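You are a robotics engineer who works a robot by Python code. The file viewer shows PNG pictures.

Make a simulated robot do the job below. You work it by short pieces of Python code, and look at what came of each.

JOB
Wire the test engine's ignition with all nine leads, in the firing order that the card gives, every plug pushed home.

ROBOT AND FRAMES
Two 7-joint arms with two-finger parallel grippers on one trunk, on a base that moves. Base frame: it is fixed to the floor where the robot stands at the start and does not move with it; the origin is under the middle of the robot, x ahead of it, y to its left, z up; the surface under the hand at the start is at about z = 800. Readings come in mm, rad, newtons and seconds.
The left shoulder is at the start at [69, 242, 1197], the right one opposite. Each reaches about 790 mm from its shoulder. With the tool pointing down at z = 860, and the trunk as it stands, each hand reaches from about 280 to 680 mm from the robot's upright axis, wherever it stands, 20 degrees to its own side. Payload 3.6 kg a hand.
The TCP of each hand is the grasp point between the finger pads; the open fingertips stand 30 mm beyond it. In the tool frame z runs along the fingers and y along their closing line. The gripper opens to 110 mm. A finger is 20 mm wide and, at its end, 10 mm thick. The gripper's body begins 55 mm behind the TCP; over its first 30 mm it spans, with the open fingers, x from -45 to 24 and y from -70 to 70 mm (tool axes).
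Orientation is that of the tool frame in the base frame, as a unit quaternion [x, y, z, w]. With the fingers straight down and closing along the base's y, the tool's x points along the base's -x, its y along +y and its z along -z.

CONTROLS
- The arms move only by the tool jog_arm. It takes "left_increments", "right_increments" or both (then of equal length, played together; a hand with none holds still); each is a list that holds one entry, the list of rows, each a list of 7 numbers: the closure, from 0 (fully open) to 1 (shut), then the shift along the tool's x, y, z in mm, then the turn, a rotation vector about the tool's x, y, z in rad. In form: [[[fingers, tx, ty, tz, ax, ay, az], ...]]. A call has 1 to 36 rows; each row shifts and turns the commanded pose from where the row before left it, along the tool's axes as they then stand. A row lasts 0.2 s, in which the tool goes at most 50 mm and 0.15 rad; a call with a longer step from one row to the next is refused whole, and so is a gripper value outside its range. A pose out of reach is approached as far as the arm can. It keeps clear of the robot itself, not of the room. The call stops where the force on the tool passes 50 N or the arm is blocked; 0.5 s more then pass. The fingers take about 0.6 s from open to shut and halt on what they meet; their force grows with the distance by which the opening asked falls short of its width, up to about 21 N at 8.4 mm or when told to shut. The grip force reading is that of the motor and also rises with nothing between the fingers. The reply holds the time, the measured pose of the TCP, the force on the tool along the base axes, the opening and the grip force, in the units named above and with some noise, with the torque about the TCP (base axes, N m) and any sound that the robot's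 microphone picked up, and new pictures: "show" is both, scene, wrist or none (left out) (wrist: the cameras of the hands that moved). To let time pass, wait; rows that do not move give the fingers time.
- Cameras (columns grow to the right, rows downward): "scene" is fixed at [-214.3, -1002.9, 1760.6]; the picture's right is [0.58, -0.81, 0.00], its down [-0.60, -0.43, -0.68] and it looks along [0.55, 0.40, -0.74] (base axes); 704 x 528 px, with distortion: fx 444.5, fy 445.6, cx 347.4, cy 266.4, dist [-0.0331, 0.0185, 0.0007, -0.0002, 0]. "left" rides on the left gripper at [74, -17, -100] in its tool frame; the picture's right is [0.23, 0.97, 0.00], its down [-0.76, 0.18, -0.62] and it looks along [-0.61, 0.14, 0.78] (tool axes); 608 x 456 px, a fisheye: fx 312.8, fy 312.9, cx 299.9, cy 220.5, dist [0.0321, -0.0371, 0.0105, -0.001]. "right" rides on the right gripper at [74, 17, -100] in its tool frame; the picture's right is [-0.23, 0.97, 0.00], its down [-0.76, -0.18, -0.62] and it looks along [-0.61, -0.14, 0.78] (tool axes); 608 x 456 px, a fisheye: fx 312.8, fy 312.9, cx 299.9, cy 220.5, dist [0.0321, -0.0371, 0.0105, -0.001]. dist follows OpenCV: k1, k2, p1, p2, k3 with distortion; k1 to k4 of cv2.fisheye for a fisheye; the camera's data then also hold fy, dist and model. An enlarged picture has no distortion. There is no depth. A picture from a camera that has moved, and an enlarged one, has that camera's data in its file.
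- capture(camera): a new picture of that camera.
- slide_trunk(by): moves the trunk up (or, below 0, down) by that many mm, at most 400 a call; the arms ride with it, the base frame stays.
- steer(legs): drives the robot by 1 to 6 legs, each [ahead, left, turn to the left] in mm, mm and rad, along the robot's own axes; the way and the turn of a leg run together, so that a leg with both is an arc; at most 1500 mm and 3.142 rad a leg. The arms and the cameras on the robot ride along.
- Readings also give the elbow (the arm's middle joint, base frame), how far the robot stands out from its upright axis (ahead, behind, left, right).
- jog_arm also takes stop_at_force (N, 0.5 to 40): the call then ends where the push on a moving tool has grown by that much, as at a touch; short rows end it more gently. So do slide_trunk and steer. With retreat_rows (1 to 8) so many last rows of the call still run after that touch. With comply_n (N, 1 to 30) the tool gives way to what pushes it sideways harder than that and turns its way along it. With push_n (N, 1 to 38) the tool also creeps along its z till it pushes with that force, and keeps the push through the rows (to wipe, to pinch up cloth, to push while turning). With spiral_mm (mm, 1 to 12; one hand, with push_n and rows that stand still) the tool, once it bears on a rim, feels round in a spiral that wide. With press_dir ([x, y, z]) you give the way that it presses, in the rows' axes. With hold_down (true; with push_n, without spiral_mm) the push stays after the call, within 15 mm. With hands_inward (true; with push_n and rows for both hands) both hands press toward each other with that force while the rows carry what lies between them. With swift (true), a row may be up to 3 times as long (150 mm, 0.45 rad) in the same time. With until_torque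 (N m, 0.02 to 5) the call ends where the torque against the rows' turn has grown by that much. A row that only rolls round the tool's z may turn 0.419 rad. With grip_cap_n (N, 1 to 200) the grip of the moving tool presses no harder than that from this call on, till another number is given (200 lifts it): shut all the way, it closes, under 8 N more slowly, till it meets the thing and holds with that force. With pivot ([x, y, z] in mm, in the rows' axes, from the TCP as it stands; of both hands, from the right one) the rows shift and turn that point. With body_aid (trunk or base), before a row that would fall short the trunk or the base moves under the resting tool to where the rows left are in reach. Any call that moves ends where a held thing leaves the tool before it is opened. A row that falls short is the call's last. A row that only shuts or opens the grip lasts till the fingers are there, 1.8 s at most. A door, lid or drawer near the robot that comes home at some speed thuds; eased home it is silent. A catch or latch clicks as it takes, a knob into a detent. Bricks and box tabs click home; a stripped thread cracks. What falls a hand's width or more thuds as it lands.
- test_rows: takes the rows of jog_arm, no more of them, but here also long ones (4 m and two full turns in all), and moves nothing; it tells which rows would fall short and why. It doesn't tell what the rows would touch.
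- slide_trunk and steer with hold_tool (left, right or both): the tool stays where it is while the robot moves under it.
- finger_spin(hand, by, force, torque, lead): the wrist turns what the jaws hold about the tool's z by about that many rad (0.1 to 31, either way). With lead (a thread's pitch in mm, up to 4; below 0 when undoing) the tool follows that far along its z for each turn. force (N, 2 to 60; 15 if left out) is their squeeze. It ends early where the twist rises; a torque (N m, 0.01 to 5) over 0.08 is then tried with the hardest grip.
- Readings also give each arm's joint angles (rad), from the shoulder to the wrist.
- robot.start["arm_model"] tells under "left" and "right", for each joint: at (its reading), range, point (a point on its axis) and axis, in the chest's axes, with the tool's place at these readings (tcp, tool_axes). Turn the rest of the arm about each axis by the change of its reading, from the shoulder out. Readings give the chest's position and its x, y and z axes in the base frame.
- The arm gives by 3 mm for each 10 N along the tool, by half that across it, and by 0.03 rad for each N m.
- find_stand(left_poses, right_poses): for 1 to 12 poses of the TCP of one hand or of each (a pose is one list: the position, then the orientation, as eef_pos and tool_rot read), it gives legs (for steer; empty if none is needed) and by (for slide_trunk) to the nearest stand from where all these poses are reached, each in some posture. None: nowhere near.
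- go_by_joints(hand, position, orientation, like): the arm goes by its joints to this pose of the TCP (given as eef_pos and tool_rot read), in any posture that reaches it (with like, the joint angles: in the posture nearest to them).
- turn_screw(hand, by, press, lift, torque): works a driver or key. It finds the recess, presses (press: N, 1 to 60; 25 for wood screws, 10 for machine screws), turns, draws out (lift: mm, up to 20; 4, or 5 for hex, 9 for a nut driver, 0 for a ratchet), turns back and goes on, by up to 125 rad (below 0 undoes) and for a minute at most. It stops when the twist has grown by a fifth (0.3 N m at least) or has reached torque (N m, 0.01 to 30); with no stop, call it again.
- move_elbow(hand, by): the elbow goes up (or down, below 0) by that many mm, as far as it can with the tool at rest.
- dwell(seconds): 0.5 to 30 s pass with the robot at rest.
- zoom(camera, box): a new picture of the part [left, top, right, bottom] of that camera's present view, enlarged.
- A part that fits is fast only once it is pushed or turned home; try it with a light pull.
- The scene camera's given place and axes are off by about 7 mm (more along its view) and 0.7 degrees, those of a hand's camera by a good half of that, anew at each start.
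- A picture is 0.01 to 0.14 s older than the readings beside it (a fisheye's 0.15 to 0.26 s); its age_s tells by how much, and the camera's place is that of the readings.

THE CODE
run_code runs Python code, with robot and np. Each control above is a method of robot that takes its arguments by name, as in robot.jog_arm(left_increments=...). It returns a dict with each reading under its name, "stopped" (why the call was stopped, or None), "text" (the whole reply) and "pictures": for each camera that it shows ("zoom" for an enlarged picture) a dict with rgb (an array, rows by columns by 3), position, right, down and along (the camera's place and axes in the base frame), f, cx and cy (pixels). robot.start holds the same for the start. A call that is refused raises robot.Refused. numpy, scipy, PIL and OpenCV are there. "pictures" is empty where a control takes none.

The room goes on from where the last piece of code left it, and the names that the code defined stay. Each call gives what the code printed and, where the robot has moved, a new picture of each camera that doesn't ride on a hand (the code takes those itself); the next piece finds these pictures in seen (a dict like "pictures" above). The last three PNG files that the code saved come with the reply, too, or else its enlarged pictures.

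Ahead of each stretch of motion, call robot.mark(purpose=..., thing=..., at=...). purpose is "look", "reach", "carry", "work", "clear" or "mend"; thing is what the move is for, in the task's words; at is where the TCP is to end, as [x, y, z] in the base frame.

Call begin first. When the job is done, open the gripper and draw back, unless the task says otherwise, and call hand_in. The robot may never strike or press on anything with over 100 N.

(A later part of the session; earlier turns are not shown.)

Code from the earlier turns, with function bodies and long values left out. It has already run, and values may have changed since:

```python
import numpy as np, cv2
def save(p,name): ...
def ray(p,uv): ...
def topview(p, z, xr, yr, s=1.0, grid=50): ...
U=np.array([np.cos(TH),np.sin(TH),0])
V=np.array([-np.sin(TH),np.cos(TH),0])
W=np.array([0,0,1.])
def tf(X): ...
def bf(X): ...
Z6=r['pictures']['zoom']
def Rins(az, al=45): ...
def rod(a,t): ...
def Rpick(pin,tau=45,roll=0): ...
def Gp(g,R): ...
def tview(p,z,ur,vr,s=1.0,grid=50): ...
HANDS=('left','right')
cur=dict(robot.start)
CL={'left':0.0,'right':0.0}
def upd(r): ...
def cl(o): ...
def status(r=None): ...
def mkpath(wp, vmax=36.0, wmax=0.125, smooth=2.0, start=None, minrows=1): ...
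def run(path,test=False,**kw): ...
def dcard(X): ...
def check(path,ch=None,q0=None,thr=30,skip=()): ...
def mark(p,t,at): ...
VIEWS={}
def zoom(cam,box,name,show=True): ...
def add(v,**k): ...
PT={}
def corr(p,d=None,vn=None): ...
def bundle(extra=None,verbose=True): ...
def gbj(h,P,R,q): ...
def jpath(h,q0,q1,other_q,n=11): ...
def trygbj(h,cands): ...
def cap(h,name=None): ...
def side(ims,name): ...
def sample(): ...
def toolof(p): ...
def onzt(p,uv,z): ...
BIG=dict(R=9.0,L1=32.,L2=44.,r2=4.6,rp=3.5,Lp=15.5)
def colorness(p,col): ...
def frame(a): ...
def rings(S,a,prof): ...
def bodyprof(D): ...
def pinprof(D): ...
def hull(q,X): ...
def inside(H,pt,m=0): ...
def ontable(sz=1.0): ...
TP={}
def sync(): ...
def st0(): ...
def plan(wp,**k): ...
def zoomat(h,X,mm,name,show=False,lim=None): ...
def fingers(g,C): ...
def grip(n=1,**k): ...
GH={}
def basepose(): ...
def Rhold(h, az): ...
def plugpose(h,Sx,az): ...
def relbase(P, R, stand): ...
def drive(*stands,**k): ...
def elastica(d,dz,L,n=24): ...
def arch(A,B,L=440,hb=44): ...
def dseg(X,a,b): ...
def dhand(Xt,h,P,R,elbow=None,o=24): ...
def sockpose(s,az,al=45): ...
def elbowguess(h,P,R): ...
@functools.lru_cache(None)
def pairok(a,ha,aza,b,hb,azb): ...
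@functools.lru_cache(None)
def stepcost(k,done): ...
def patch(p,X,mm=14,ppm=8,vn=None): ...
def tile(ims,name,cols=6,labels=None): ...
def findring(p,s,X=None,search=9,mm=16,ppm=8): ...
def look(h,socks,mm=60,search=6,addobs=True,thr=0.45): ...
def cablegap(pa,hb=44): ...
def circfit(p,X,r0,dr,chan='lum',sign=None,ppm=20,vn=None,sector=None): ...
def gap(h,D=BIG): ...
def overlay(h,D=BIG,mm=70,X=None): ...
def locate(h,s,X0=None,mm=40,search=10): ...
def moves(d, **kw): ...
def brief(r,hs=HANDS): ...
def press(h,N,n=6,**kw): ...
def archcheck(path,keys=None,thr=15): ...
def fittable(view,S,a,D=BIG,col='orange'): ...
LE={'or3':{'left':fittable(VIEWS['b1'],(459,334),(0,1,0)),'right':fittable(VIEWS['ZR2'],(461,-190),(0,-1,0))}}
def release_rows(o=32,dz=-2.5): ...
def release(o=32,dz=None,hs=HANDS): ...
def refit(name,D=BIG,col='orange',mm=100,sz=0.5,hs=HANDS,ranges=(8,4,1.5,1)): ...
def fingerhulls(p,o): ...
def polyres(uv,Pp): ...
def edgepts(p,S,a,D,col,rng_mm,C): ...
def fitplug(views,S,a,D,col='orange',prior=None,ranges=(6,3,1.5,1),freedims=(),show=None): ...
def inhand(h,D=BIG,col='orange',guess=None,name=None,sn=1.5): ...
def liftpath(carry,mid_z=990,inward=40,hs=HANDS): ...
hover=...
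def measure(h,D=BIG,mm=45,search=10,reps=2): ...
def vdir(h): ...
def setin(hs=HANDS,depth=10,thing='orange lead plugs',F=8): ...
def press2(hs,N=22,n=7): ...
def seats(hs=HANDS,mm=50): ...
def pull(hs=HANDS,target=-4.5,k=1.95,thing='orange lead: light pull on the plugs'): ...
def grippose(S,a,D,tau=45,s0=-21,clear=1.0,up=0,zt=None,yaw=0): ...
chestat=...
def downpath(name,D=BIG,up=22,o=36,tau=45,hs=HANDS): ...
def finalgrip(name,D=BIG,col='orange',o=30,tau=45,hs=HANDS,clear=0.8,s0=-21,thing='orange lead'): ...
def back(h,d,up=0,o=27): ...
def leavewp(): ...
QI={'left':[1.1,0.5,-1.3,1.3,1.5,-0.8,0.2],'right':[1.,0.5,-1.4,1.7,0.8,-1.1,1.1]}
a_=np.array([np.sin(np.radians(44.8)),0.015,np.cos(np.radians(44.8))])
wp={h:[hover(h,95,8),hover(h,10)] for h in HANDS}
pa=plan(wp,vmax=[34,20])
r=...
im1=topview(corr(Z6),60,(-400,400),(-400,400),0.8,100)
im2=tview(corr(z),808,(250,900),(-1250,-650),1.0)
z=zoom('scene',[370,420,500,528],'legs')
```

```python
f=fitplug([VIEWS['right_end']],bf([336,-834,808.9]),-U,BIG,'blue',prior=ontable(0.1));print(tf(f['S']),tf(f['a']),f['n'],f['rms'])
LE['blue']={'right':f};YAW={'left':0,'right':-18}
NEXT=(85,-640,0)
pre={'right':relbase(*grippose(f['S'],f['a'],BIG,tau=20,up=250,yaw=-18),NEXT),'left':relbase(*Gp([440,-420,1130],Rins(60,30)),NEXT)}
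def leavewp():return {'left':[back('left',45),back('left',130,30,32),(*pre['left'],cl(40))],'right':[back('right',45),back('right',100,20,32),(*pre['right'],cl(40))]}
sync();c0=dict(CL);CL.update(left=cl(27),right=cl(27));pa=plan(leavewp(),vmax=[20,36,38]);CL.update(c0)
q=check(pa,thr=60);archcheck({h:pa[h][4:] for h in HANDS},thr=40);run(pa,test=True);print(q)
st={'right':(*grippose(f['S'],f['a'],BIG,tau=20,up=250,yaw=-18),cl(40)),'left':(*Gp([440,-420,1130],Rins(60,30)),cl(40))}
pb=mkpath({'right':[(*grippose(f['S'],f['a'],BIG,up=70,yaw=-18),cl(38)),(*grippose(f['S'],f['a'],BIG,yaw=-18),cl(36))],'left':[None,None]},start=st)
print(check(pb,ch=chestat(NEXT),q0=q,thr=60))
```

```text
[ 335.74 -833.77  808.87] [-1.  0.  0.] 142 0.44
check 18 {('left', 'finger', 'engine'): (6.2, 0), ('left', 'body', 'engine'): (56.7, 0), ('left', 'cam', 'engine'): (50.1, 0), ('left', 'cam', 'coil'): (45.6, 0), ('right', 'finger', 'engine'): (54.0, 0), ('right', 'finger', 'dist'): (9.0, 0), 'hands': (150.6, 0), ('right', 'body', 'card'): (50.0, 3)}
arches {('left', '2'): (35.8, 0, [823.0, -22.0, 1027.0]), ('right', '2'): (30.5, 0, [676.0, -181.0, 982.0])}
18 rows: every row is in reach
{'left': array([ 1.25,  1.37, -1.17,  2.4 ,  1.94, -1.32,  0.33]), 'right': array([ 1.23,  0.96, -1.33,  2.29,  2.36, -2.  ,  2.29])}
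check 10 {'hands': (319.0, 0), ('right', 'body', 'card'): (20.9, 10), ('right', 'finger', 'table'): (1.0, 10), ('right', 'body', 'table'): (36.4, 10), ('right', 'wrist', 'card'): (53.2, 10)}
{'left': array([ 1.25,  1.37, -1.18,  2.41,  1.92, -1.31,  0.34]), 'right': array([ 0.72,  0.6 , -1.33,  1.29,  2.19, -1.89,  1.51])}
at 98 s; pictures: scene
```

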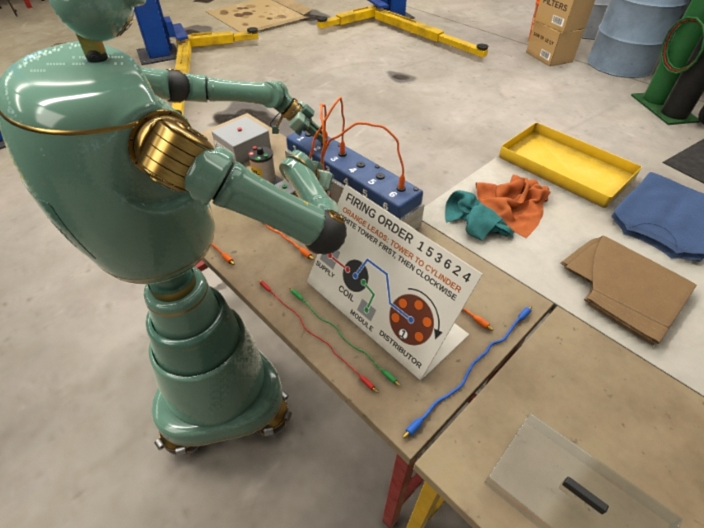

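```python
mark('clear','orange lead',pre['right'][0]);r=release(27);brief(r)
sync();pa=plan(leavewp(),vmax=[20,36,38]);r=run(pa);brief(r)
if not r['stopped']:
    mark('reach','blue lead',grippose(f['S'],f['a'],BIG)[0])
    r=drive(NEXT);status(r)
    ims=refit('blue',col='blue',hs=('right',));side(ims+[cap('right','r6')['rgb']],'fit.png')
    pa=downpath('blue',o=38,hs=('right',));check(pa,thr=60);run(pa,test=True)
```

```text
stopped: None
  left tcp [810.8  -5.  977.6] F [ 1.  -0.1 -0.1] meanF None M [0.01, 0.01, 0.0] open 27.3
  right tcp [ 659.5 -191.3  958.2] F [-0.4 -1.2  0.1] meanF None M [-0.02, 0.0, -0.01] open 26.3
  > left joints allow a turn about the tool's z of: [2.967, -3.142]
  > right joints allow a turn about the tool's z of: [2.793, -5.411]
stopped: None
  left tcp [ 534.1  134.  1151.7] F [-0.5  0.4  1.6] meanF None M [0.0, -0.01, 0.01] open 42.6
  right tcp [ 455.6 -287.9 1082.3] F [-1.   0.  -0.5] meanF None M [0.0, -0.02, 0.01] open 39.5
  > left joints allow a turn about the tool's z of: [3.316, -2.618]
  > right joints allow a turn about the tool's z of: [1.396, -5.934]
left tcp(t) [ 432.4 -407.7 1151.6] F [0.5 0.4 0.3] open 39.7 gf 0.0 q [ 1.24  1.35 -1.15  2.39  1.93 -1.35  0.36] el [ 212.  -95. 1292.]
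right tcp(t) [ 352.3 -828.1 1084.6] F [-0.8 -0.7  0. ] open 39.5 gf 0.1 q [ 1.26  0.96 -1.36  2.28  2.35 -1.98  2.28] el [  308. -1117.  1250.]
base [  76.1 -633.4] -0.4 chest z 1318.5 t 107.0
right plug [ 337.64 -831.66  808.97] [-1.  0. -0.] 146 0.18 change [1.9  2.11 0.1 ]
check 10 {'hands': (313.8, 0), ('right', 'body', 'card'): (26.0, 10), ('right', 'finger', 'table'): (23.0, 10), ('right', 'wrist', 'card'): (55.3, 10), ('right', 'body', 'table'): (58.4, 10)}
10 rows: every row is in reach
at 107 s; pictures: scene, fit.png
```

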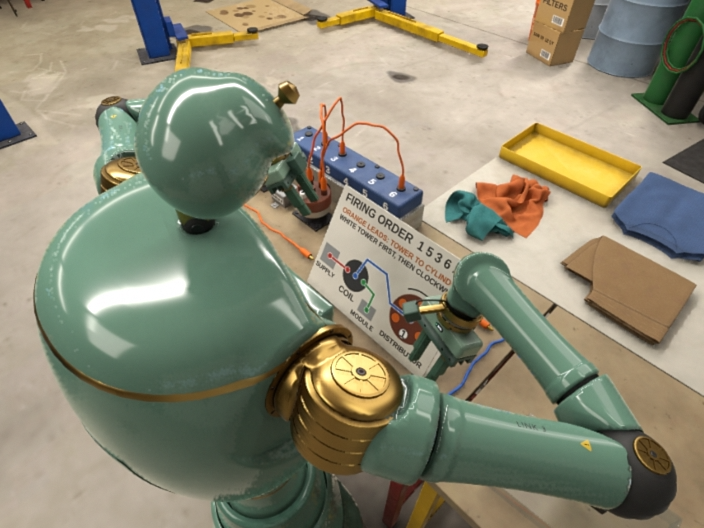

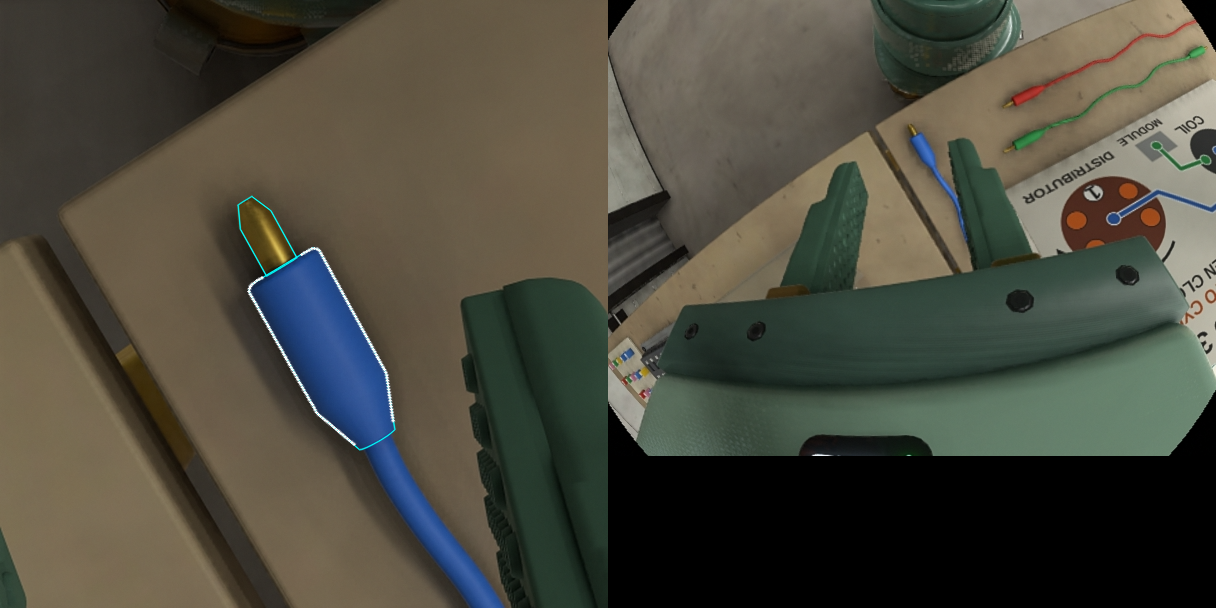

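```python
mark('reach','blue lead',pa['right'][-1][0]);r=run(pa);brief(r,['right'])
if not r['stopped']:r=finalgrip('blue',col='blue',o=34,hs=('right',),thing='blue lead',s0=-20.5)
status()
```

```text
stopped: None
  right tcp [ 370.4 -836.1  851.4] F [0.1 0.9 0.2] meanF None M [0.0, 0.01, 0.0] open 37.9
  > right joints allow a turn about the tool's z of: [1.92, -5.061]
right plug [ 337.07 -834.76  808.72] [-1.  0. -0.] 146 0.24 change [-0.57 -3.1  -0.25]
right step [  0.06  -2.18 -21.14]
stopped: None
  right tcp [ 372.3 -837.5  829. ] F [-1.2  0.3  0.5] meanF None M [0.02, 0.02, -0.01] open 34.0
  > right joints allow a turn about the tool's z of: [2.094, -4.887]
stopped: None
  right tcp [ 371.8 -839.2  830.6] F [ 0.9 -0.5 -0.6] meanF [-0.  -0.2  0.7] M [0.0, 0.0, -0.01] open 16.8
  > right joints allow a turn about the tool's z of: [2.094, -4.887]
right in hand: shoulder [12.88 -0.47 40.84] angle 45.1 -1.4 tip [24.29 -0.87 52.2 ] 79 0.34
left tcp(t) [ 432.5 -408.1 1151.7] F [-0.2 -0.6  0.4] open 39.7 gf 0.1 q [ 1.23  1.35 -1.15  2.39  1.93 -1.35  0.36] el [ 211.  -97. 1292.]
right tcp(t) [ 371.8 -839.2  830.6] F [ 0.9 -0.5 -0.6] open 16.8 gf 21.4 q [ 0.78  0.59 -1.38  1.25  2.23 -1.88  1.48] el [  300. -1030.  1118.]
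base [  76.2 -633.1] -0.4 chest z 1318.7 t 111.5
at 112 s; pictures: scene, down.png, fit.png
```

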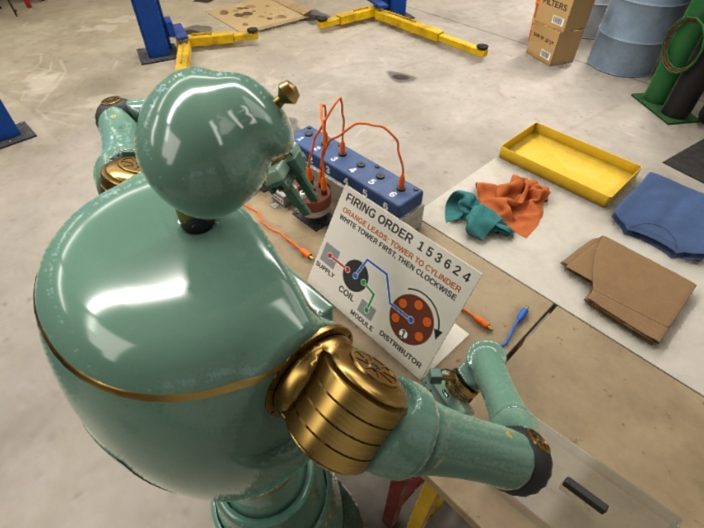

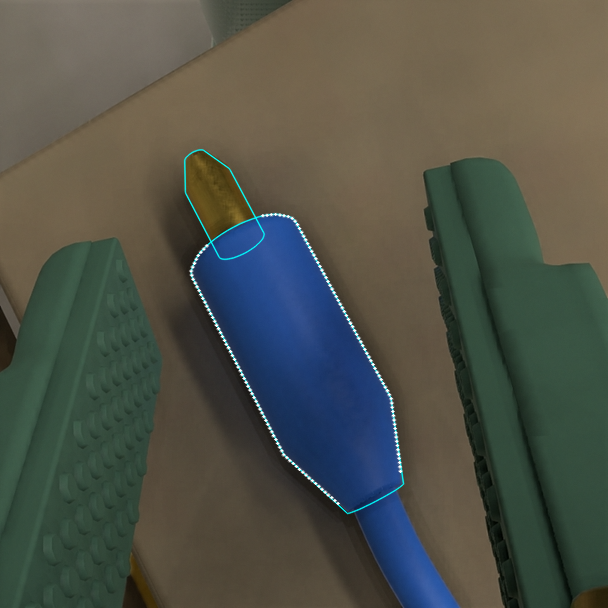

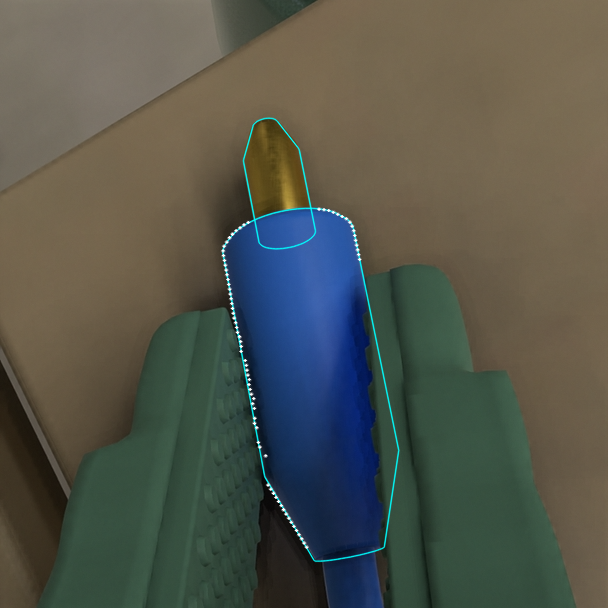

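```python
sync();P,R=TP['right']
wp={'right':[(P+70*W-6*V,R),Gp([375,-850,1120],Rpick(-U,30))]}
pa=plan(wp,vmax=[25,34]);check(pa,thr=50);t=run(pa,test=True)
if 'every row' in t['text']:
    mark('carry','blue lead',wp['right'][-1][0]);r=run(pa);status(r)
    z=zoom('scene',[400,180,640,440],'sc');save(cap('left'),'l.png')
```

```text
check 12 {('right', 'finger', 'table'): (-0.1, 0), ('right', 'body', 'table'): (35.0, 0), ('right', 'body', 'card'): (20.0, 0), 'hands': (328.1, 12)}
12 rows: every row is in reach
left tcp(t) [ 432.3 -408.2 1152.9] F [-0.4 -0.1 -0.1] open 39.7 gf 0.0 q [ 1.23  1.35 -1.15  2.39  1.93 -1.34  0.36] el [ 214.  -94. 1293.]
right tcp(t) [ 385.7 -855.  1143.2] F [ 0.2  0.4 -0.3] open 16.8 gf 21.1 q [ 1.52  0.9  -1.48  2.04  2.84 -2.29  2.04] el [  331. -1103.  1298.]
base [  76.1 -633.1] -0.4 chest z 1317.9 t 114.4
at 115 s; pictures: scene, sc.png, l.png
```

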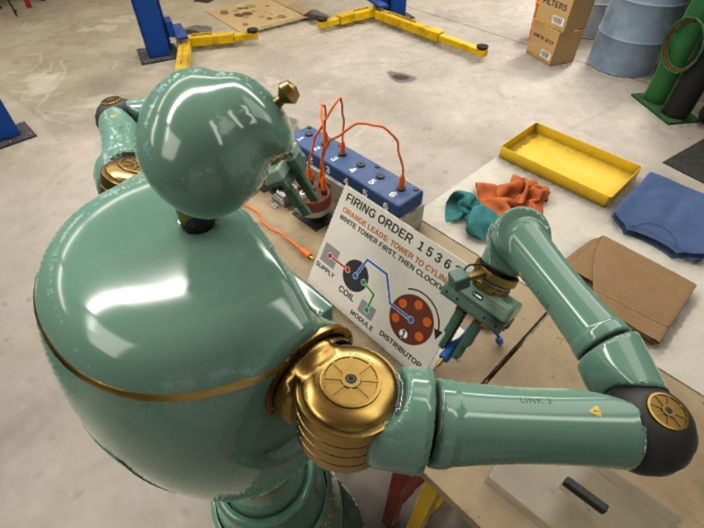

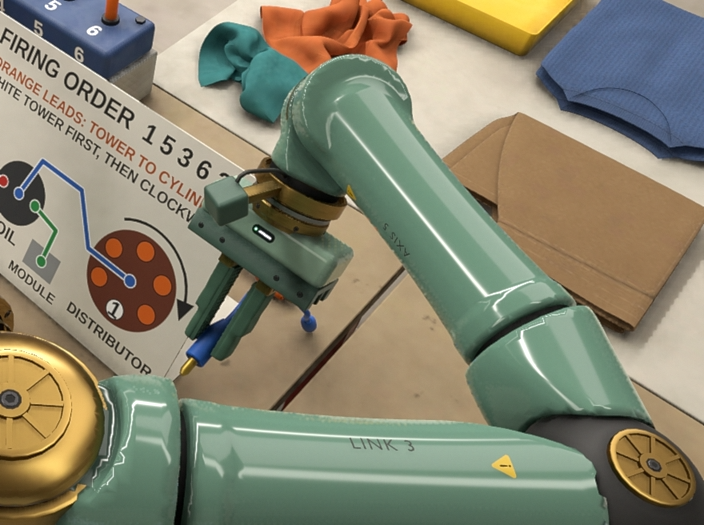

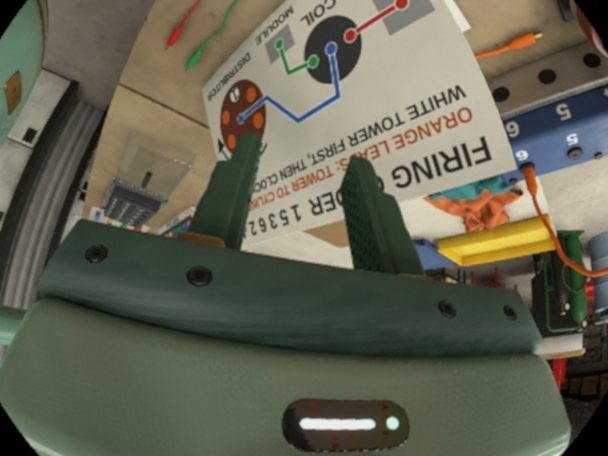

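```python
z=zoom('scene',[470,315,530,360],'sc');q=corr(z)
def onv(q,uv,v):
    o,d=ray(q,uv);t=(v-o@V)/(d@V);return tf(o+t*d)
p=cap('scene');
for v in(-840,-850,-860):print(onv(corr(p),(499.5,340),v))
f=fitplug([z],bf(onv(corr(p),(499.5,341),-850))-5*W,-W,BIG,'blue',prior=lambda S,a,D:[(S@V+850)/20,(a@V)/0.2,(a@U)/0.5]);print(tf(f['S']),tf(f['a']),f['n'],f['rms']);side(f['ims'],'fit.png')
```

```text
[ 671.46 -840.    818.98]
[ 634.56 -850.    869.  ]
[ 597.65 -860.    919.02]
[ 670.76 -842.11  815.41] [ 0.53  0.04 -0.85] 126 0.17
at 115 s; pictures: sc.png, fit.png
```

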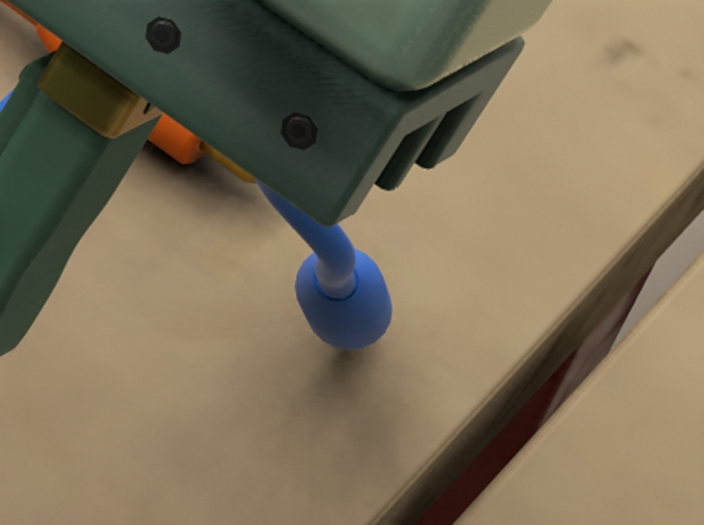

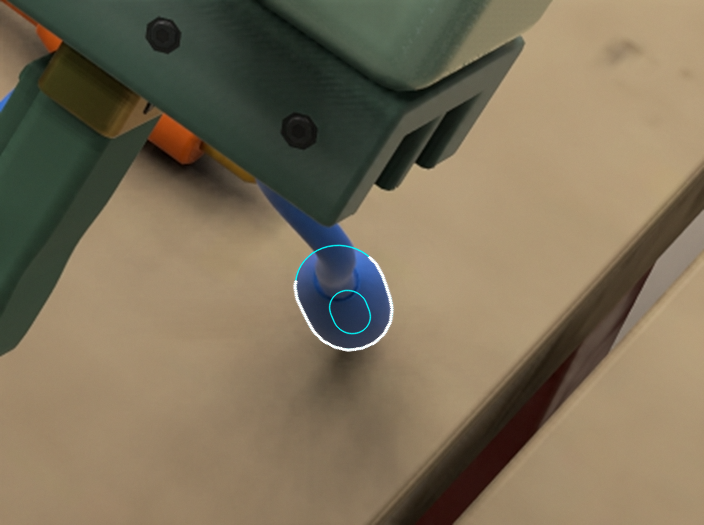

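```python
def pdir(deg):return rod(W,np.radians(deg))@(-U)
wp={'right':[Gp([360,-925,1225],Rpick(pdir(18),20)),Gp([325,-1020,1255],Rpick(pdir(48),20)),Gp([345,-1005,1260],Rpick(pdir(78),20)),Gp([380,-860,1255],Rpick(pdir(90),15))]}
pa=plan(wp,vmax=24,wmax=0.09,smooth=4);q=check(pa,thr=80);print(q);t=run(pa,test=True)
print([tf(P+24*R[:,2]-240*(lambda a:a*[1,1,0]/np.hypot(a[0],a[1]))(R@GH['right'][1]))[:2].round(0).tolist() for P,R,c in pa['right'][::2]])
```

```text
check 28 {'hands': (331.3, 0), ('right', 'IK', ''): (np.float64(-5.626694760091881), 19)}
{'left': array([ 1.24,  1.35, -1.15,  2.39,  1.94, -1.35,  0.35]), 'right': array([ 2.61,  0.72, -2.12,  2.26,  2.76, -1.89,  0.29])}
28 rows: right hand would fall short: row 7, 9, 12 (row 7: joint 5 at its end (1 is at the shoulder); short by 20.0 mm and 0.07 rad; another posture of the arm reaches the last pose; with body_aid the robot looks for a place from which the rows are in reach)
[[615.0, -848.0], [613.0, -847.0], [607.0, -847.0], [596.0, -845.0], [578.0, -842.0], [549.0, -837.0], [513.0, -835.0], [478.0, -825.0], [447.0, -803.0], [416.0, -781.0], [393.0, -754.0], [383.0, -712.0], [378.0, -666.0], [374.0, -632.0], [373.0, -620.0]]
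at 115 s; pictures: scene
```

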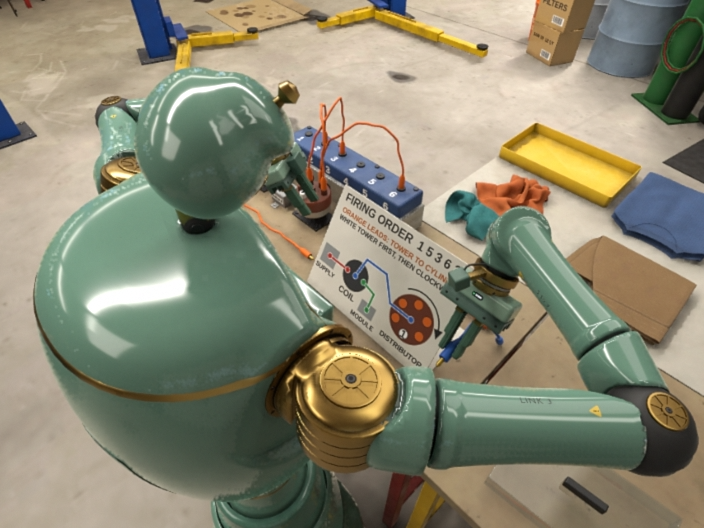

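```python
for tau,zz in[(10,1210),(5,1200),(0,1190)]:
    wp={'right':[Gp([360,-925,zz-25],Rpick(pdir(18),tau+3)),Gp([320,-1030,zz],Rpick(pdir(48),tau)),Gp([340,-1020,zz],Rpick(pdir(78),tau)),Gp([380,-880,zz],Rpick(pdir(90),tau))]}
    pa=plan(wp,vmax=24,wmax=0.09,smooth=4);q=check(pa,thr=80);print(tau,q['right']);t=run(pa,test=True)
```

```text
check 27 {'hands': (331.3, 0), ('right', 'IK', ''): (np.float64(-4.890207860132858), 16)}
10 [ 2.52  0.88 -2.15  2.35  2.57 -1.81  0.25]
27 rows: right hand would fall short: row 13, 14 (row 13: joint 1, 3, 5 at its end (1 is at the shoulder); short by 11.0 mm and 0.087 rad; another posture of the arm reaches the last pose; with body_aid the robot looks for a place from which the rows are in reach)
check 28 {'hands': (331.3, 0)}
5 [ 1.67  1.02 -1.22  2.37  2.79 -2.45  0.76]
28 rows: every row is in reach
check 28 {'hands': (331.3, 0)}
0 [ 1.57  1.08 -1.15  2.38  2.69 -2.33  0.62]
28 rows: every row is in reach
at 115 s; pictures: scene
```

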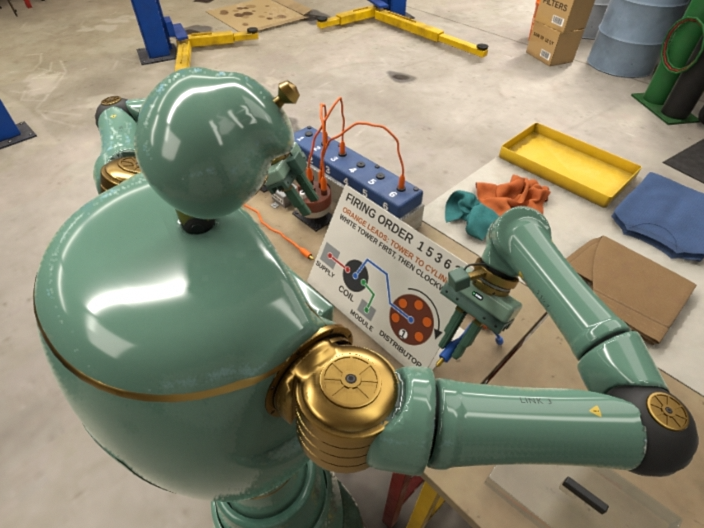

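```python
tau,zz=1,1205
wp={'right':[Gp([360,-925,zz-25],Rpick(pdir(18),tau+3)),Gp([320,-1030,zz],Rpick(pdir(48),tau)),Gp([340,-1020,zz],Rpick(pdir(78),tau)),Gp([380,-880,zz],Rpick(pdir(90),tau))]}
pa=plan(wp,vmax=24,wmax=0.09,smooth=5);t=run(pa,test=True)
if 'every row' in t['text']:
    mark('carry','blue lead',wp['right'][-1][0]);r=run(pa);status(r)
    p1=cap('left');r=upd(robot.dwell(seconds=0.5));p2=cap('left');side([p1['rgb'],p2['rgb'],cap('right')['rgb']],'l.png')
```

```text
29 rows: every row is in reach
left tcp(t) [ 432.3 -408.1 1153. ] F [-0.4 -0.5  0.2] open 39.7 gf 0.1 q [ 1.23  1.35 -1.15  2.39  1.93 -1.34  0.36] el [ 208.  -94. 1290.]
right tcp(t) [ 376.4 -875.4 1228.4] F [ 0.1 -0.6 -0.3] open 16.6 gf 20.9 q [ 1.67  1.06 -1.2   2.38  2.75 -2.35  0.66] el [  290. -1137.  1338.]
base [  76.2 -633.1] -0.4 chest z 1319.2 t 120.8
at 122 s; pictures: scene, l.png
```

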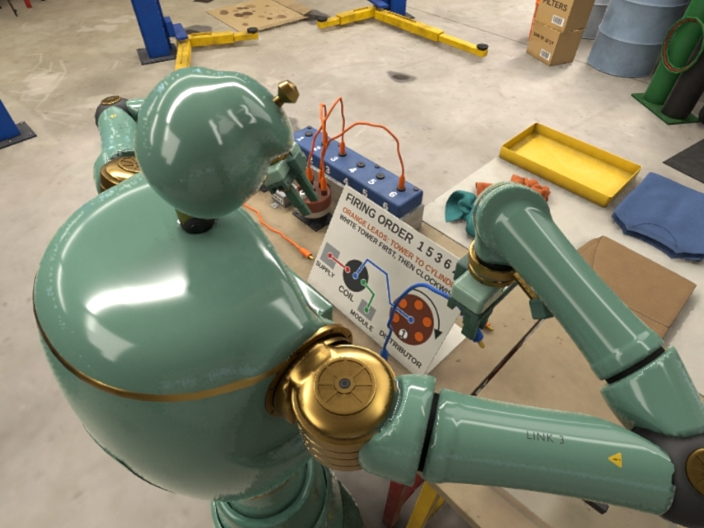

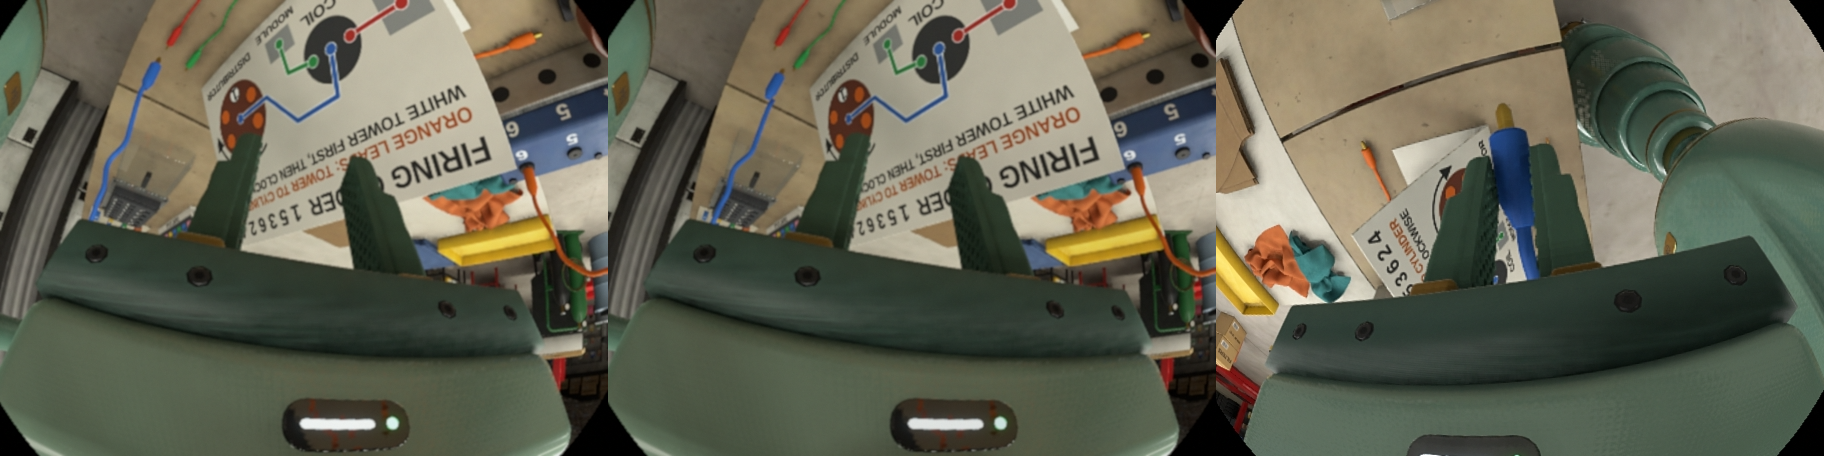

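```python
def blob(p,box,col='blue',thr=0.18):
    C=colorness(p,col);m=(C>thr).astype(np.uint8);mm=np.zeros_like(m);mm[box[1]:box[3],box[0]:box[2]]=m[box[1]:box[3],box[0]:box[2]]
    d=cv2.distanceTransform(mm,cv2.DIST_L2,5);w=np.maximum(d-0.75*d.max(),0);yy,xx=np.nonzero(w);return np.array([(xx*w[yy,xx]).sum(),(yy*w[yy,xx]).sum()])/w.sum()
for i in range(8):
    p=cap('left');print(cur['clock'],blob(p,(100,30,210,130)));r=upd(robot.dwell(seconds=0.5))
```

```text
121.5 [162.09  80.97]
122.9 [161.42  81.37]
123.5 [161.42  81.37]
124.0 [161.42  81.37]
124.5 [161.42  81.37]
125.0 [161.44  81.28]
125.5 [161.42  81.37]
126.0 [161.42  81.37]
at 127 s; pictures: scene
```

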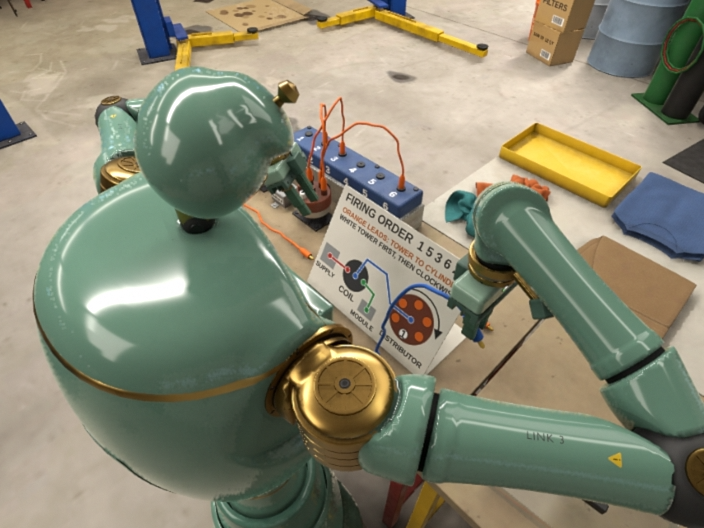

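```python
p=cap('left');z=zoom('left',[110,30,214,134],'hang',False);z['open']=cur['left_opening'];q=corr(p)
o,d=ray(q,(161.4,81.4));best=None
for dist in(340,380,420):
    C=o+d*dist
    f=fitplug([z],C-16*W,-W+0.1*V,BIG,'blue',prior=lambda S,a,D:[(a@V-0.1)/0.5,(a@U)/0.5],ranges=(10,6,3,1.5,1));print(dist,tf(f['S']),tf(f['a']),f['n'],f['rms'])
    if best is None or f['rms']<best['rms']:best=f
side(best['ims'],'fit.png');HG=best
```

```text
340 [ 376.12 -687.63  877.76] [-0.    0.06 -1.  ] 135 0.03
380 [ 376.12 -687.63  877.76] [-0.    0.06 -1.  ] 135 0.03
420 [ 376.12 -687.63  877.76] [-0.    0.06 -1.  ] 135 0.03
at 127 s; pictures: fit.png
```

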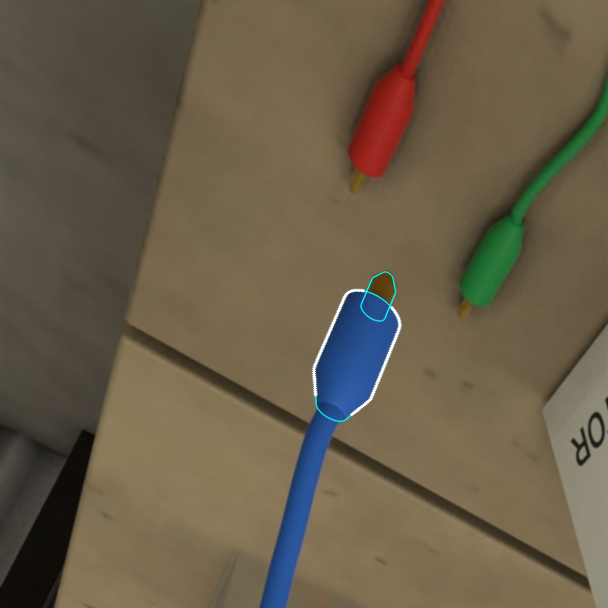

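```python
GM=(np.array([11.8,0,37.2]),np.array([0.7071,0,0.7071]))
def airpose(f,az,backmm=0,G=GM):
    R=Rins(az);a=R@G[1];ax=np.cross(a,f['a']);n=np.linalg.norm(ax);R=(rod(ax/n,np.arcsin(n)) if n>1e-6 else np.eye(3))@R
    d=R@np.array([0.7071,0,-0.7071]);return f['S']-R@G[0]+backmm*d,R
P,R=airpose(HG,75,38)
wp={'left':[(P+50*V+45*W,R,cl(44)),(P,R,cl(44))]}
pa=plan(wp,vmax=[36,22]);check(pa,thr=70);t=run(pa,test=True)
if 'every row' in t['text']:
    mark('reach','blue lead',P);r=run(pa);status(r)
    z=zoomat('left',HG['S']+14*W,90,'hang2');HG=fitplug([z],HG['S'],HG['a'],BIG,'blue',prior=lambda S,a,D:[(a@V-0.06)/0.3,(a@U)/0.3],ranges=(10,6,3,1.5,1));print(tf(HG['S']),tf(HG['a']),HG['n'],HG['rms']);side(HG['ims'],'fit.png')
```

```text
check 13 {'hands': (309.7, 13)}
13 rows: every row is in reach
left tcp(t) [ 360.7 -637.   918.2] F [-0.1  0.5  0. ] open 43.9 gf 0.1 q [ 0.61  0.63 -1.42  2.08  0.79 -0.96  0.38] el [ 263. -233. 1092.]
right tcp(t) [ 376.4 -875.2 1228.8] F [-0.6  0.4 -0.5] open 16.2 gf 21.0 q [ 1.67  1.06 -1.2   2.38  2.75 -2.35  0.66] el [  290. -1137.  1338.]
base [  76.1 -633.1] -0.4 chest z 1319.2 t 129.5
[ 377.72 -689.4   878.61] [-0.    0.07 -1.  ] 147 0.11
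at 130 s; pictures: scene, fit.png
```

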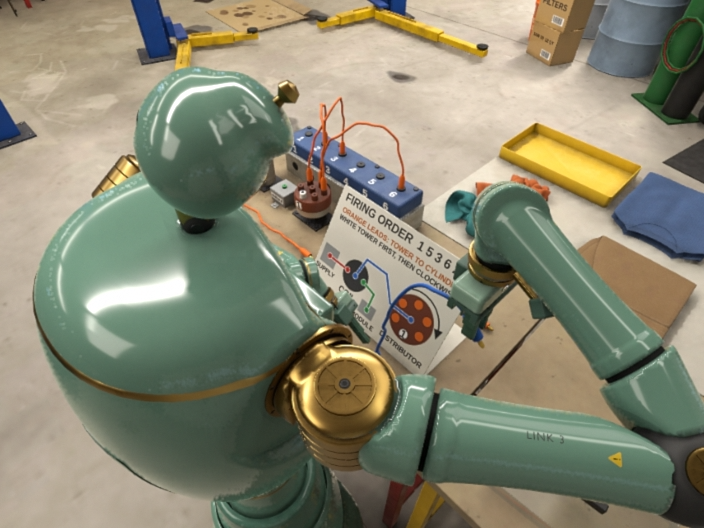

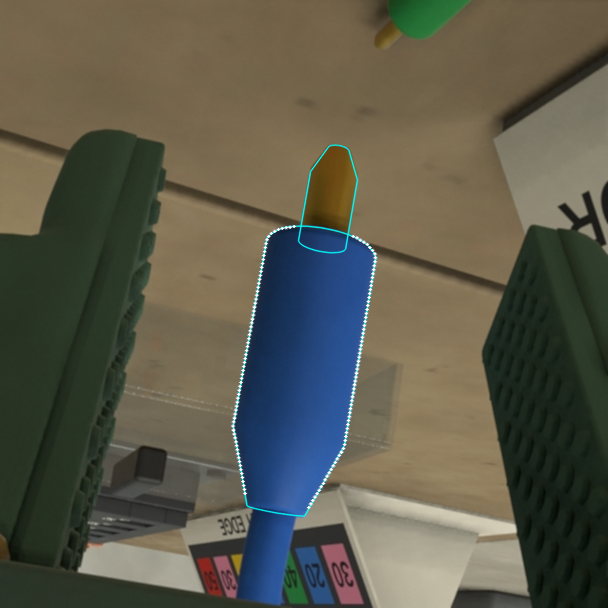

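```python
P,R=airpose(HG,75,0);st={'left':(*toolof(VIEWS['hang2']),CL['left'])}
pa=mkpath({'left':[(P,R,cl(32))]},start=st,vmax=14,smooth=1.5)
mark('reach','blue lead',P);r=run(pa);brief(r,['left'])
r=grip(left=1);brief(r)
GH['left']=GM
side([inhand(h,col='blue')['ims'][0] for h in HANDS],'fit.png')
JOB={'left':('cc',30),'right':('tc',-10)};STAND=(172,-25,0)
carry={'left':relbase(*plugpose('left',bf([565,150,1040]),35),STAND),'right':relbase(*plugpose('right',bf([570,-140,1050]),-20),STAND)}
pa=plan({h:[carry[h]] for h in HANDS},vmax=32);check(pa,thr=70);print(cablegap(pa));run(pa,test=True)
fin={h:[(*plugpose(h,PT[JOB[h][0]],JOB[h][1]),cl(26))] for h in HANDS}
print(check(fin,ch=chestat(STAND),q0=QI,thr=60));archcheck(fin,thr=50)
```

```text
stopped: None
  left tcp [ 373.3 -677.7  915.5] F [-0.1  0.5  0.1] meanF None M [0.04, -0.04, 0.0] open 32.6
  > left joints allow a turn about the tool's z of: [5.061, -3.316]
stopped: None
  left tcp [ 373.7 -677.8  915.2] F [ 0.3 -0.2 -0.5] meanF [ 0.1  0.1 -0. ] M [0.02, 0.02, -0.01] open 16.8
  right tcp [ 376.4 -875.3 1228.7] F [-0.4  0.6 -0.9] meanF [ 0.   0.1 -0.4] M [-0.06, 0.02, 0.01] open 16.2
  > left joints allow a turn about the tool's z of: [5.061, -3.316]
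left in hand: shoulder [11.62 -0.05 36.74] angle 45.1 -0.2 tip [23.03 -0.11 48.1 ] 53 0.23
right in hand: shoulder [12.64 -0.06 41.44] angle 45.1 -0.3 tip [24.04 -0.15 52.81] 83 0.24
check 14 {'hands': (187.1, 11), ('right', 'IK', ''): (np.float64(-2.938972287360913), 14)}
[338, 333, 322, 307, 294, 284, 275, 269, 266, 266, 268, 273, 280, 287, 290]
14 rows: right hand would fall short: row 8, 9, 10, 11, 12, 13 (row 8: joint 4 at its end (1 is at the shoulder); short by 12.0 mm and 0.105 rad; another posture of the arm reaches the last pose; with body_aid the robot looks for a place from which the rows are in reach)
check 0 {('left', 'finger', 'coil'): (4.8, 0), ('right', 'finger', 'dist'): (8.5, 0), 'hands': (159.4, 0)}
{'left': array([ 0.86,  0.87, -1.37,  1.97,  0.62, -0.92,  1.11]), 'right': array([ 0.76,  0.67, -1.32,  1.97,  0.51, -1.39,  1.62])}
arches {('right', '6'): (20.8, 0, [695.0, -148.0, 945.0]), ('right', '3'): (9.4, 0, [676.0, -115.0, 945.0]), ('right', '2'): (4.6, 0, [676.0, -181.0, 945.0])}
at 131 s; pictures: scene, fit.png
```

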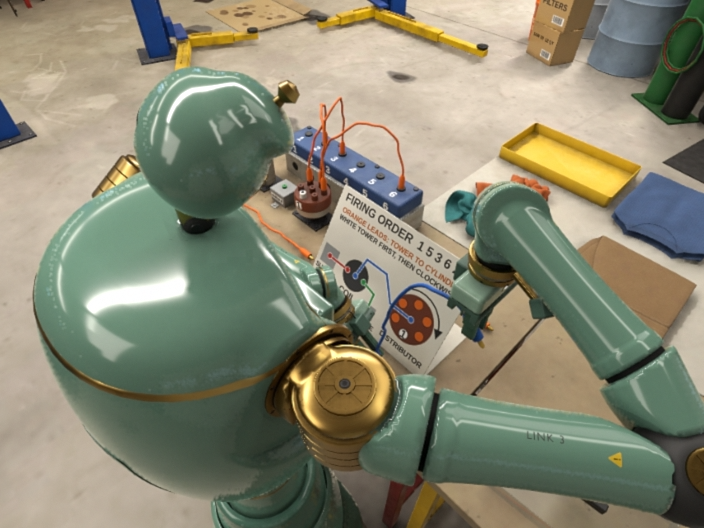

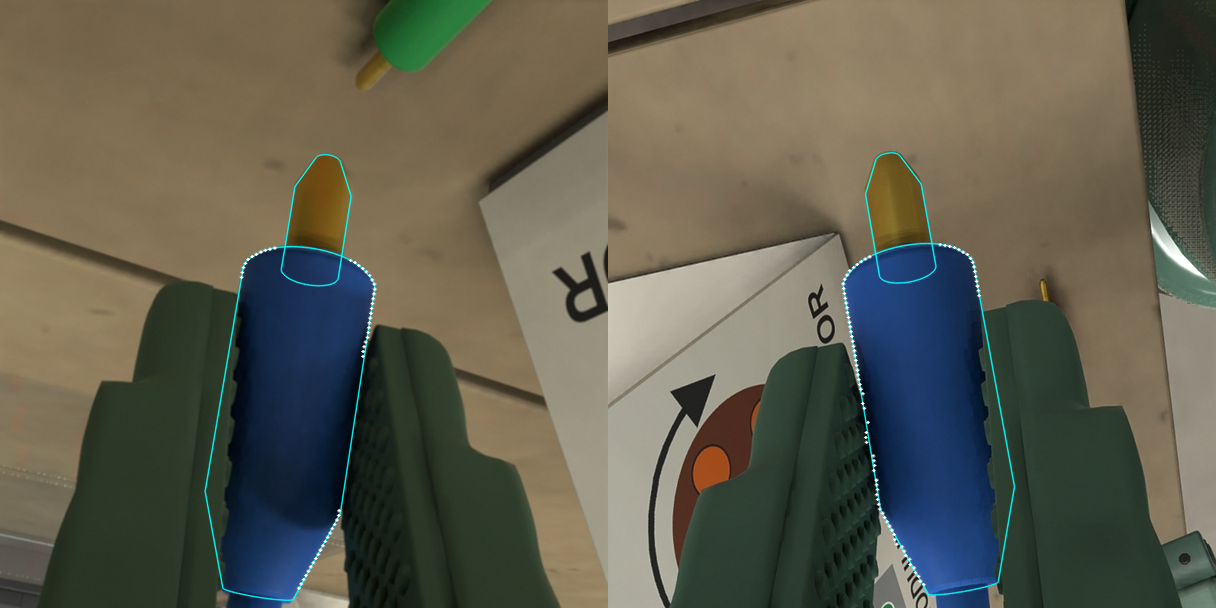

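```python
STAND=(135,-25,0)
carry={'left':relbase(*plugpose('left',bf([565,150,1060]),35),STAND),'right':relbase(*plugpose('right',bf([565,-135,1075]),-30),STAND)}
sync();P,R=TP['left']
wp={'left':[(0.5*(P+carry['left'][0])-20*U+15*W,Rhold('left',55)),carry['left']],'right':[Gp([450,-815,1170],Rins(-65,25)),carry['right']]}
pa=plan(wp,vmax=32);check(pa,thr=70);print(cablegap(pa));t=run(pa,test=True)
if 'every row' in t['text']:
    mark('carry','blue lead',plugpose('right',PT['tc'],-10)[0]);r=run(pa);brief(r)
    if not r['stopped']:
        r=drive(STAND);status(r)
        side([inhand(h,col='blue')['ims'][0] for h in HANDS],'fit.png')
        wp={h:[hover(h,30,35),hover(h,10)] for h in HANDS}
        pa=plan(wp,vmax=[30,15]);check(pa,thr=45);archcheck(pa,thr=30);print(cablegap(pa));run(pa,test=True)
        z=zoom('scene',[220,30,440,230],'sc')
```

```text
check 13 {'hands': (196.2, 12)}
[338, 333, 321, 307, 295, 286, 280, 275, 271, 270, 272, 277, 283, 285]
13 rows: every row is in reach
stopped: None
  left tcp [ 493.4 -454.3 1092.1] F [ 0.4 -0.4 -0.7] meanF None M [0.02, 0.0, 0.03] open 16.8
  right tcp [ 488.4 -755.9 1115.2] F [ 0.3 -0.1  0.5] meanF None M [0.0, 0.05, 0.02] open 16.2
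  > left joints allow a turn about the tool's z of: [4.189, -2.269]
  > right joints allow a turn about the tool's z of: [2.269, -5.236]
left tcp(t) [ 558.4  145.4 1093.1] F [ 0.6  0.4 -0.9] open 16.8 gf 21.3 q [ 0.78  1.11 -0.99  2.37  1.08 -1.18  0.95] el [ 307.  477. 1209.]
right tcp(t) [ 550.9 -157.  1113.3] F [ 0.1  0.3 -0.3] open 16.2 gf 20.5 q [ 0.89  0.84 -1.04  2.41  1.09 -1.58  1.31] el [ 350. -493. 1176.]
base [140.2 -30.9] -0.7 chest z 1317.0 t 138.6
left in hand: shoulder [11.47  0.03 37.12] angle 45.0 -0.6 tip [22.86 -0.13 48.5 ] 51 0.43
right in hand: shoulder [12.72  0.1  41.77] angle 45.1 0.2 tip [24.13  0.15 53.13] 72 0.17
check 9 {'hands': (158.2, 9), ('left', 'finger', 'coil'): (30.9, 9), ('right', 'finger', 'dist'): (34.9, 9)}
arches {('right', '3'): (15.3, 9, [676.0, -115.0, 956.0]), ('right', '2'): (12.3, 9, [676.0, -181.0, 956.0]), ('right', '6'): (23.9, 9, [695.0, -148.0, 956.0])}
[284, 284, 286, 288, 291, 292, 287, 279, 273, 270]
9 rows: every row is in reach
at 139 s; pictures: scene, fit.png, sc.png
```

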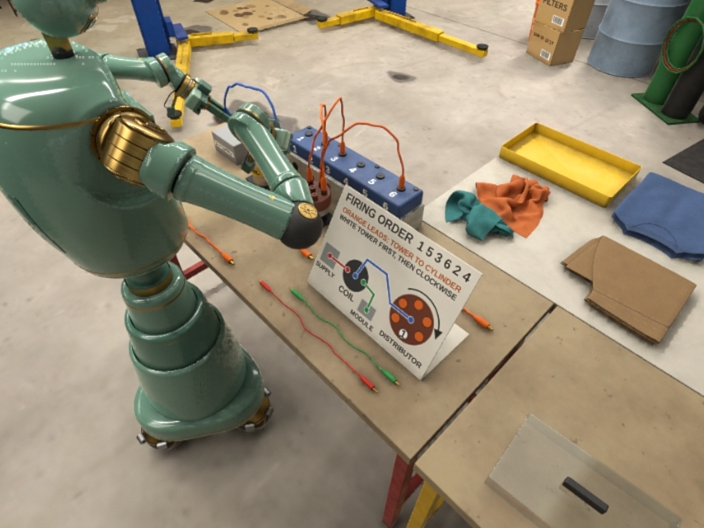

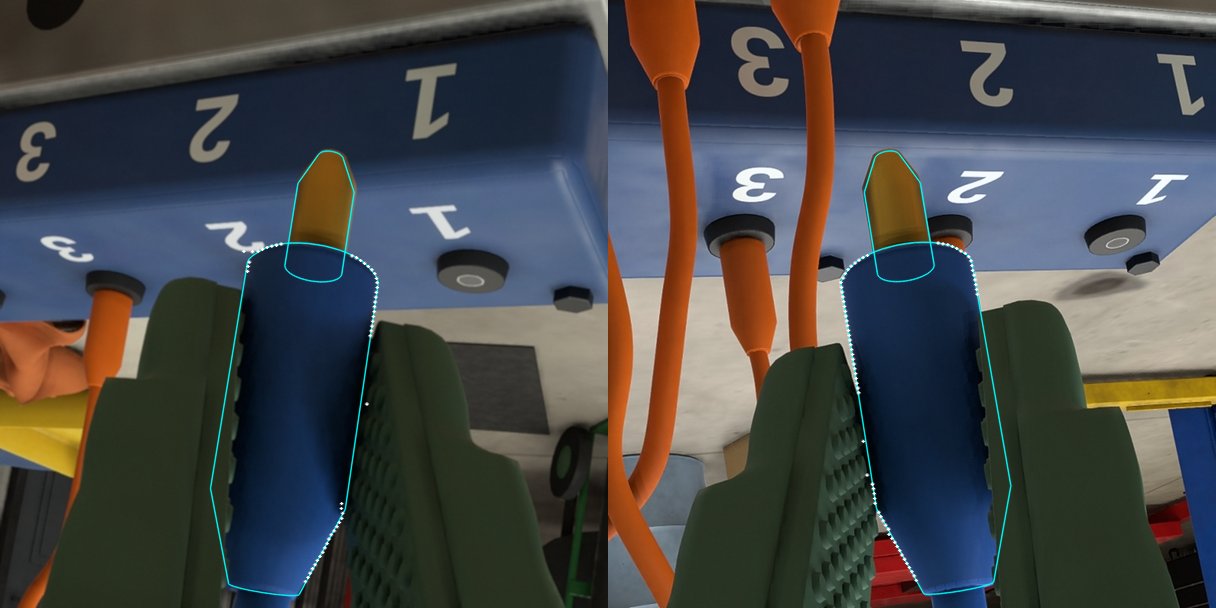

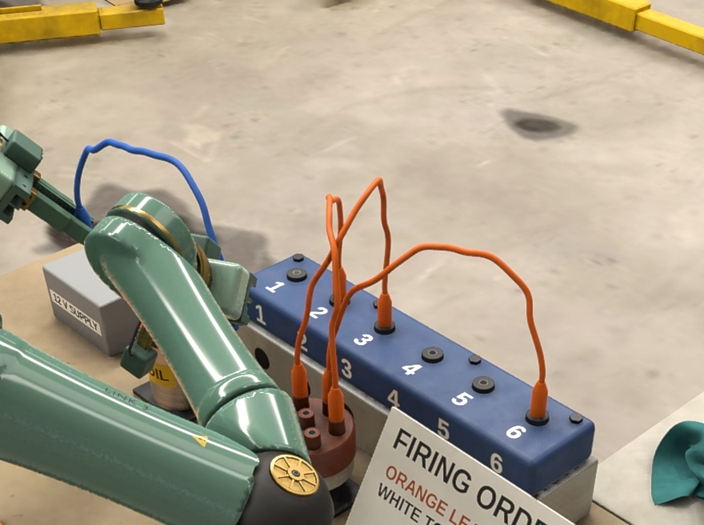

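```python
mark('carry','blue lead',wp['right'][-1][0]);r=run(pa);status(r)
for h in HANDS:measure(h)
side([overlay(h) for h in HANDS],'fit.png')
```

```text
left tcp(t) [642.5 132.  994.4] F [ 0.1  0.6 -0.1] open 16.4 gf 21.0 q [ 0.71  0.82 -1.04  1.93  0.83 -1.02  0.84] el [ 338.  418. 1144.]
right tcp(t) [ 635.1 -151.6  983.4] F [-0.2  0.2 -0.8] open 16.2 gf 20.9 q [ 0.73  0.58 -1.15  1.91  0.6  -1.44  1.45] el [ 358. -429. 1109.]
base [140.1 -31.2] -0.7 chest z 1317.5 t 141.4
left cc score 0.97 r 5.110 n 120 res 0.031 vs map [ 0.79  0.48 -0.33] gap [-0.51 -1.28 -8.75] along 0.2 side -1.4 tilt 0.2
left cc score 0.97 r 5.108 n 120 res 0.030 vs map [ 0.75  0.68 -0.35] gap [-0.55 -1.08 -8.89] along 0.1 side -1.2 tilt 0.2
right tc score 0.98 r 5.092 n 120 res 0.032 vs map [ 3.27 -0.08 -0.61] gap [  5.27  -0.58 -10.4 ] along 5.1 side -1.5 tilt 0.1
right tc score 0.97 r 5.092 n 120 res 0.032 vs map [ 3.26 -0.08 -0.61] gap [  5.27  -0.58 -10.4 ] along 5.1 side -1.5 tilt 0.1
at 142 s; pictures: scene, fit.png
```

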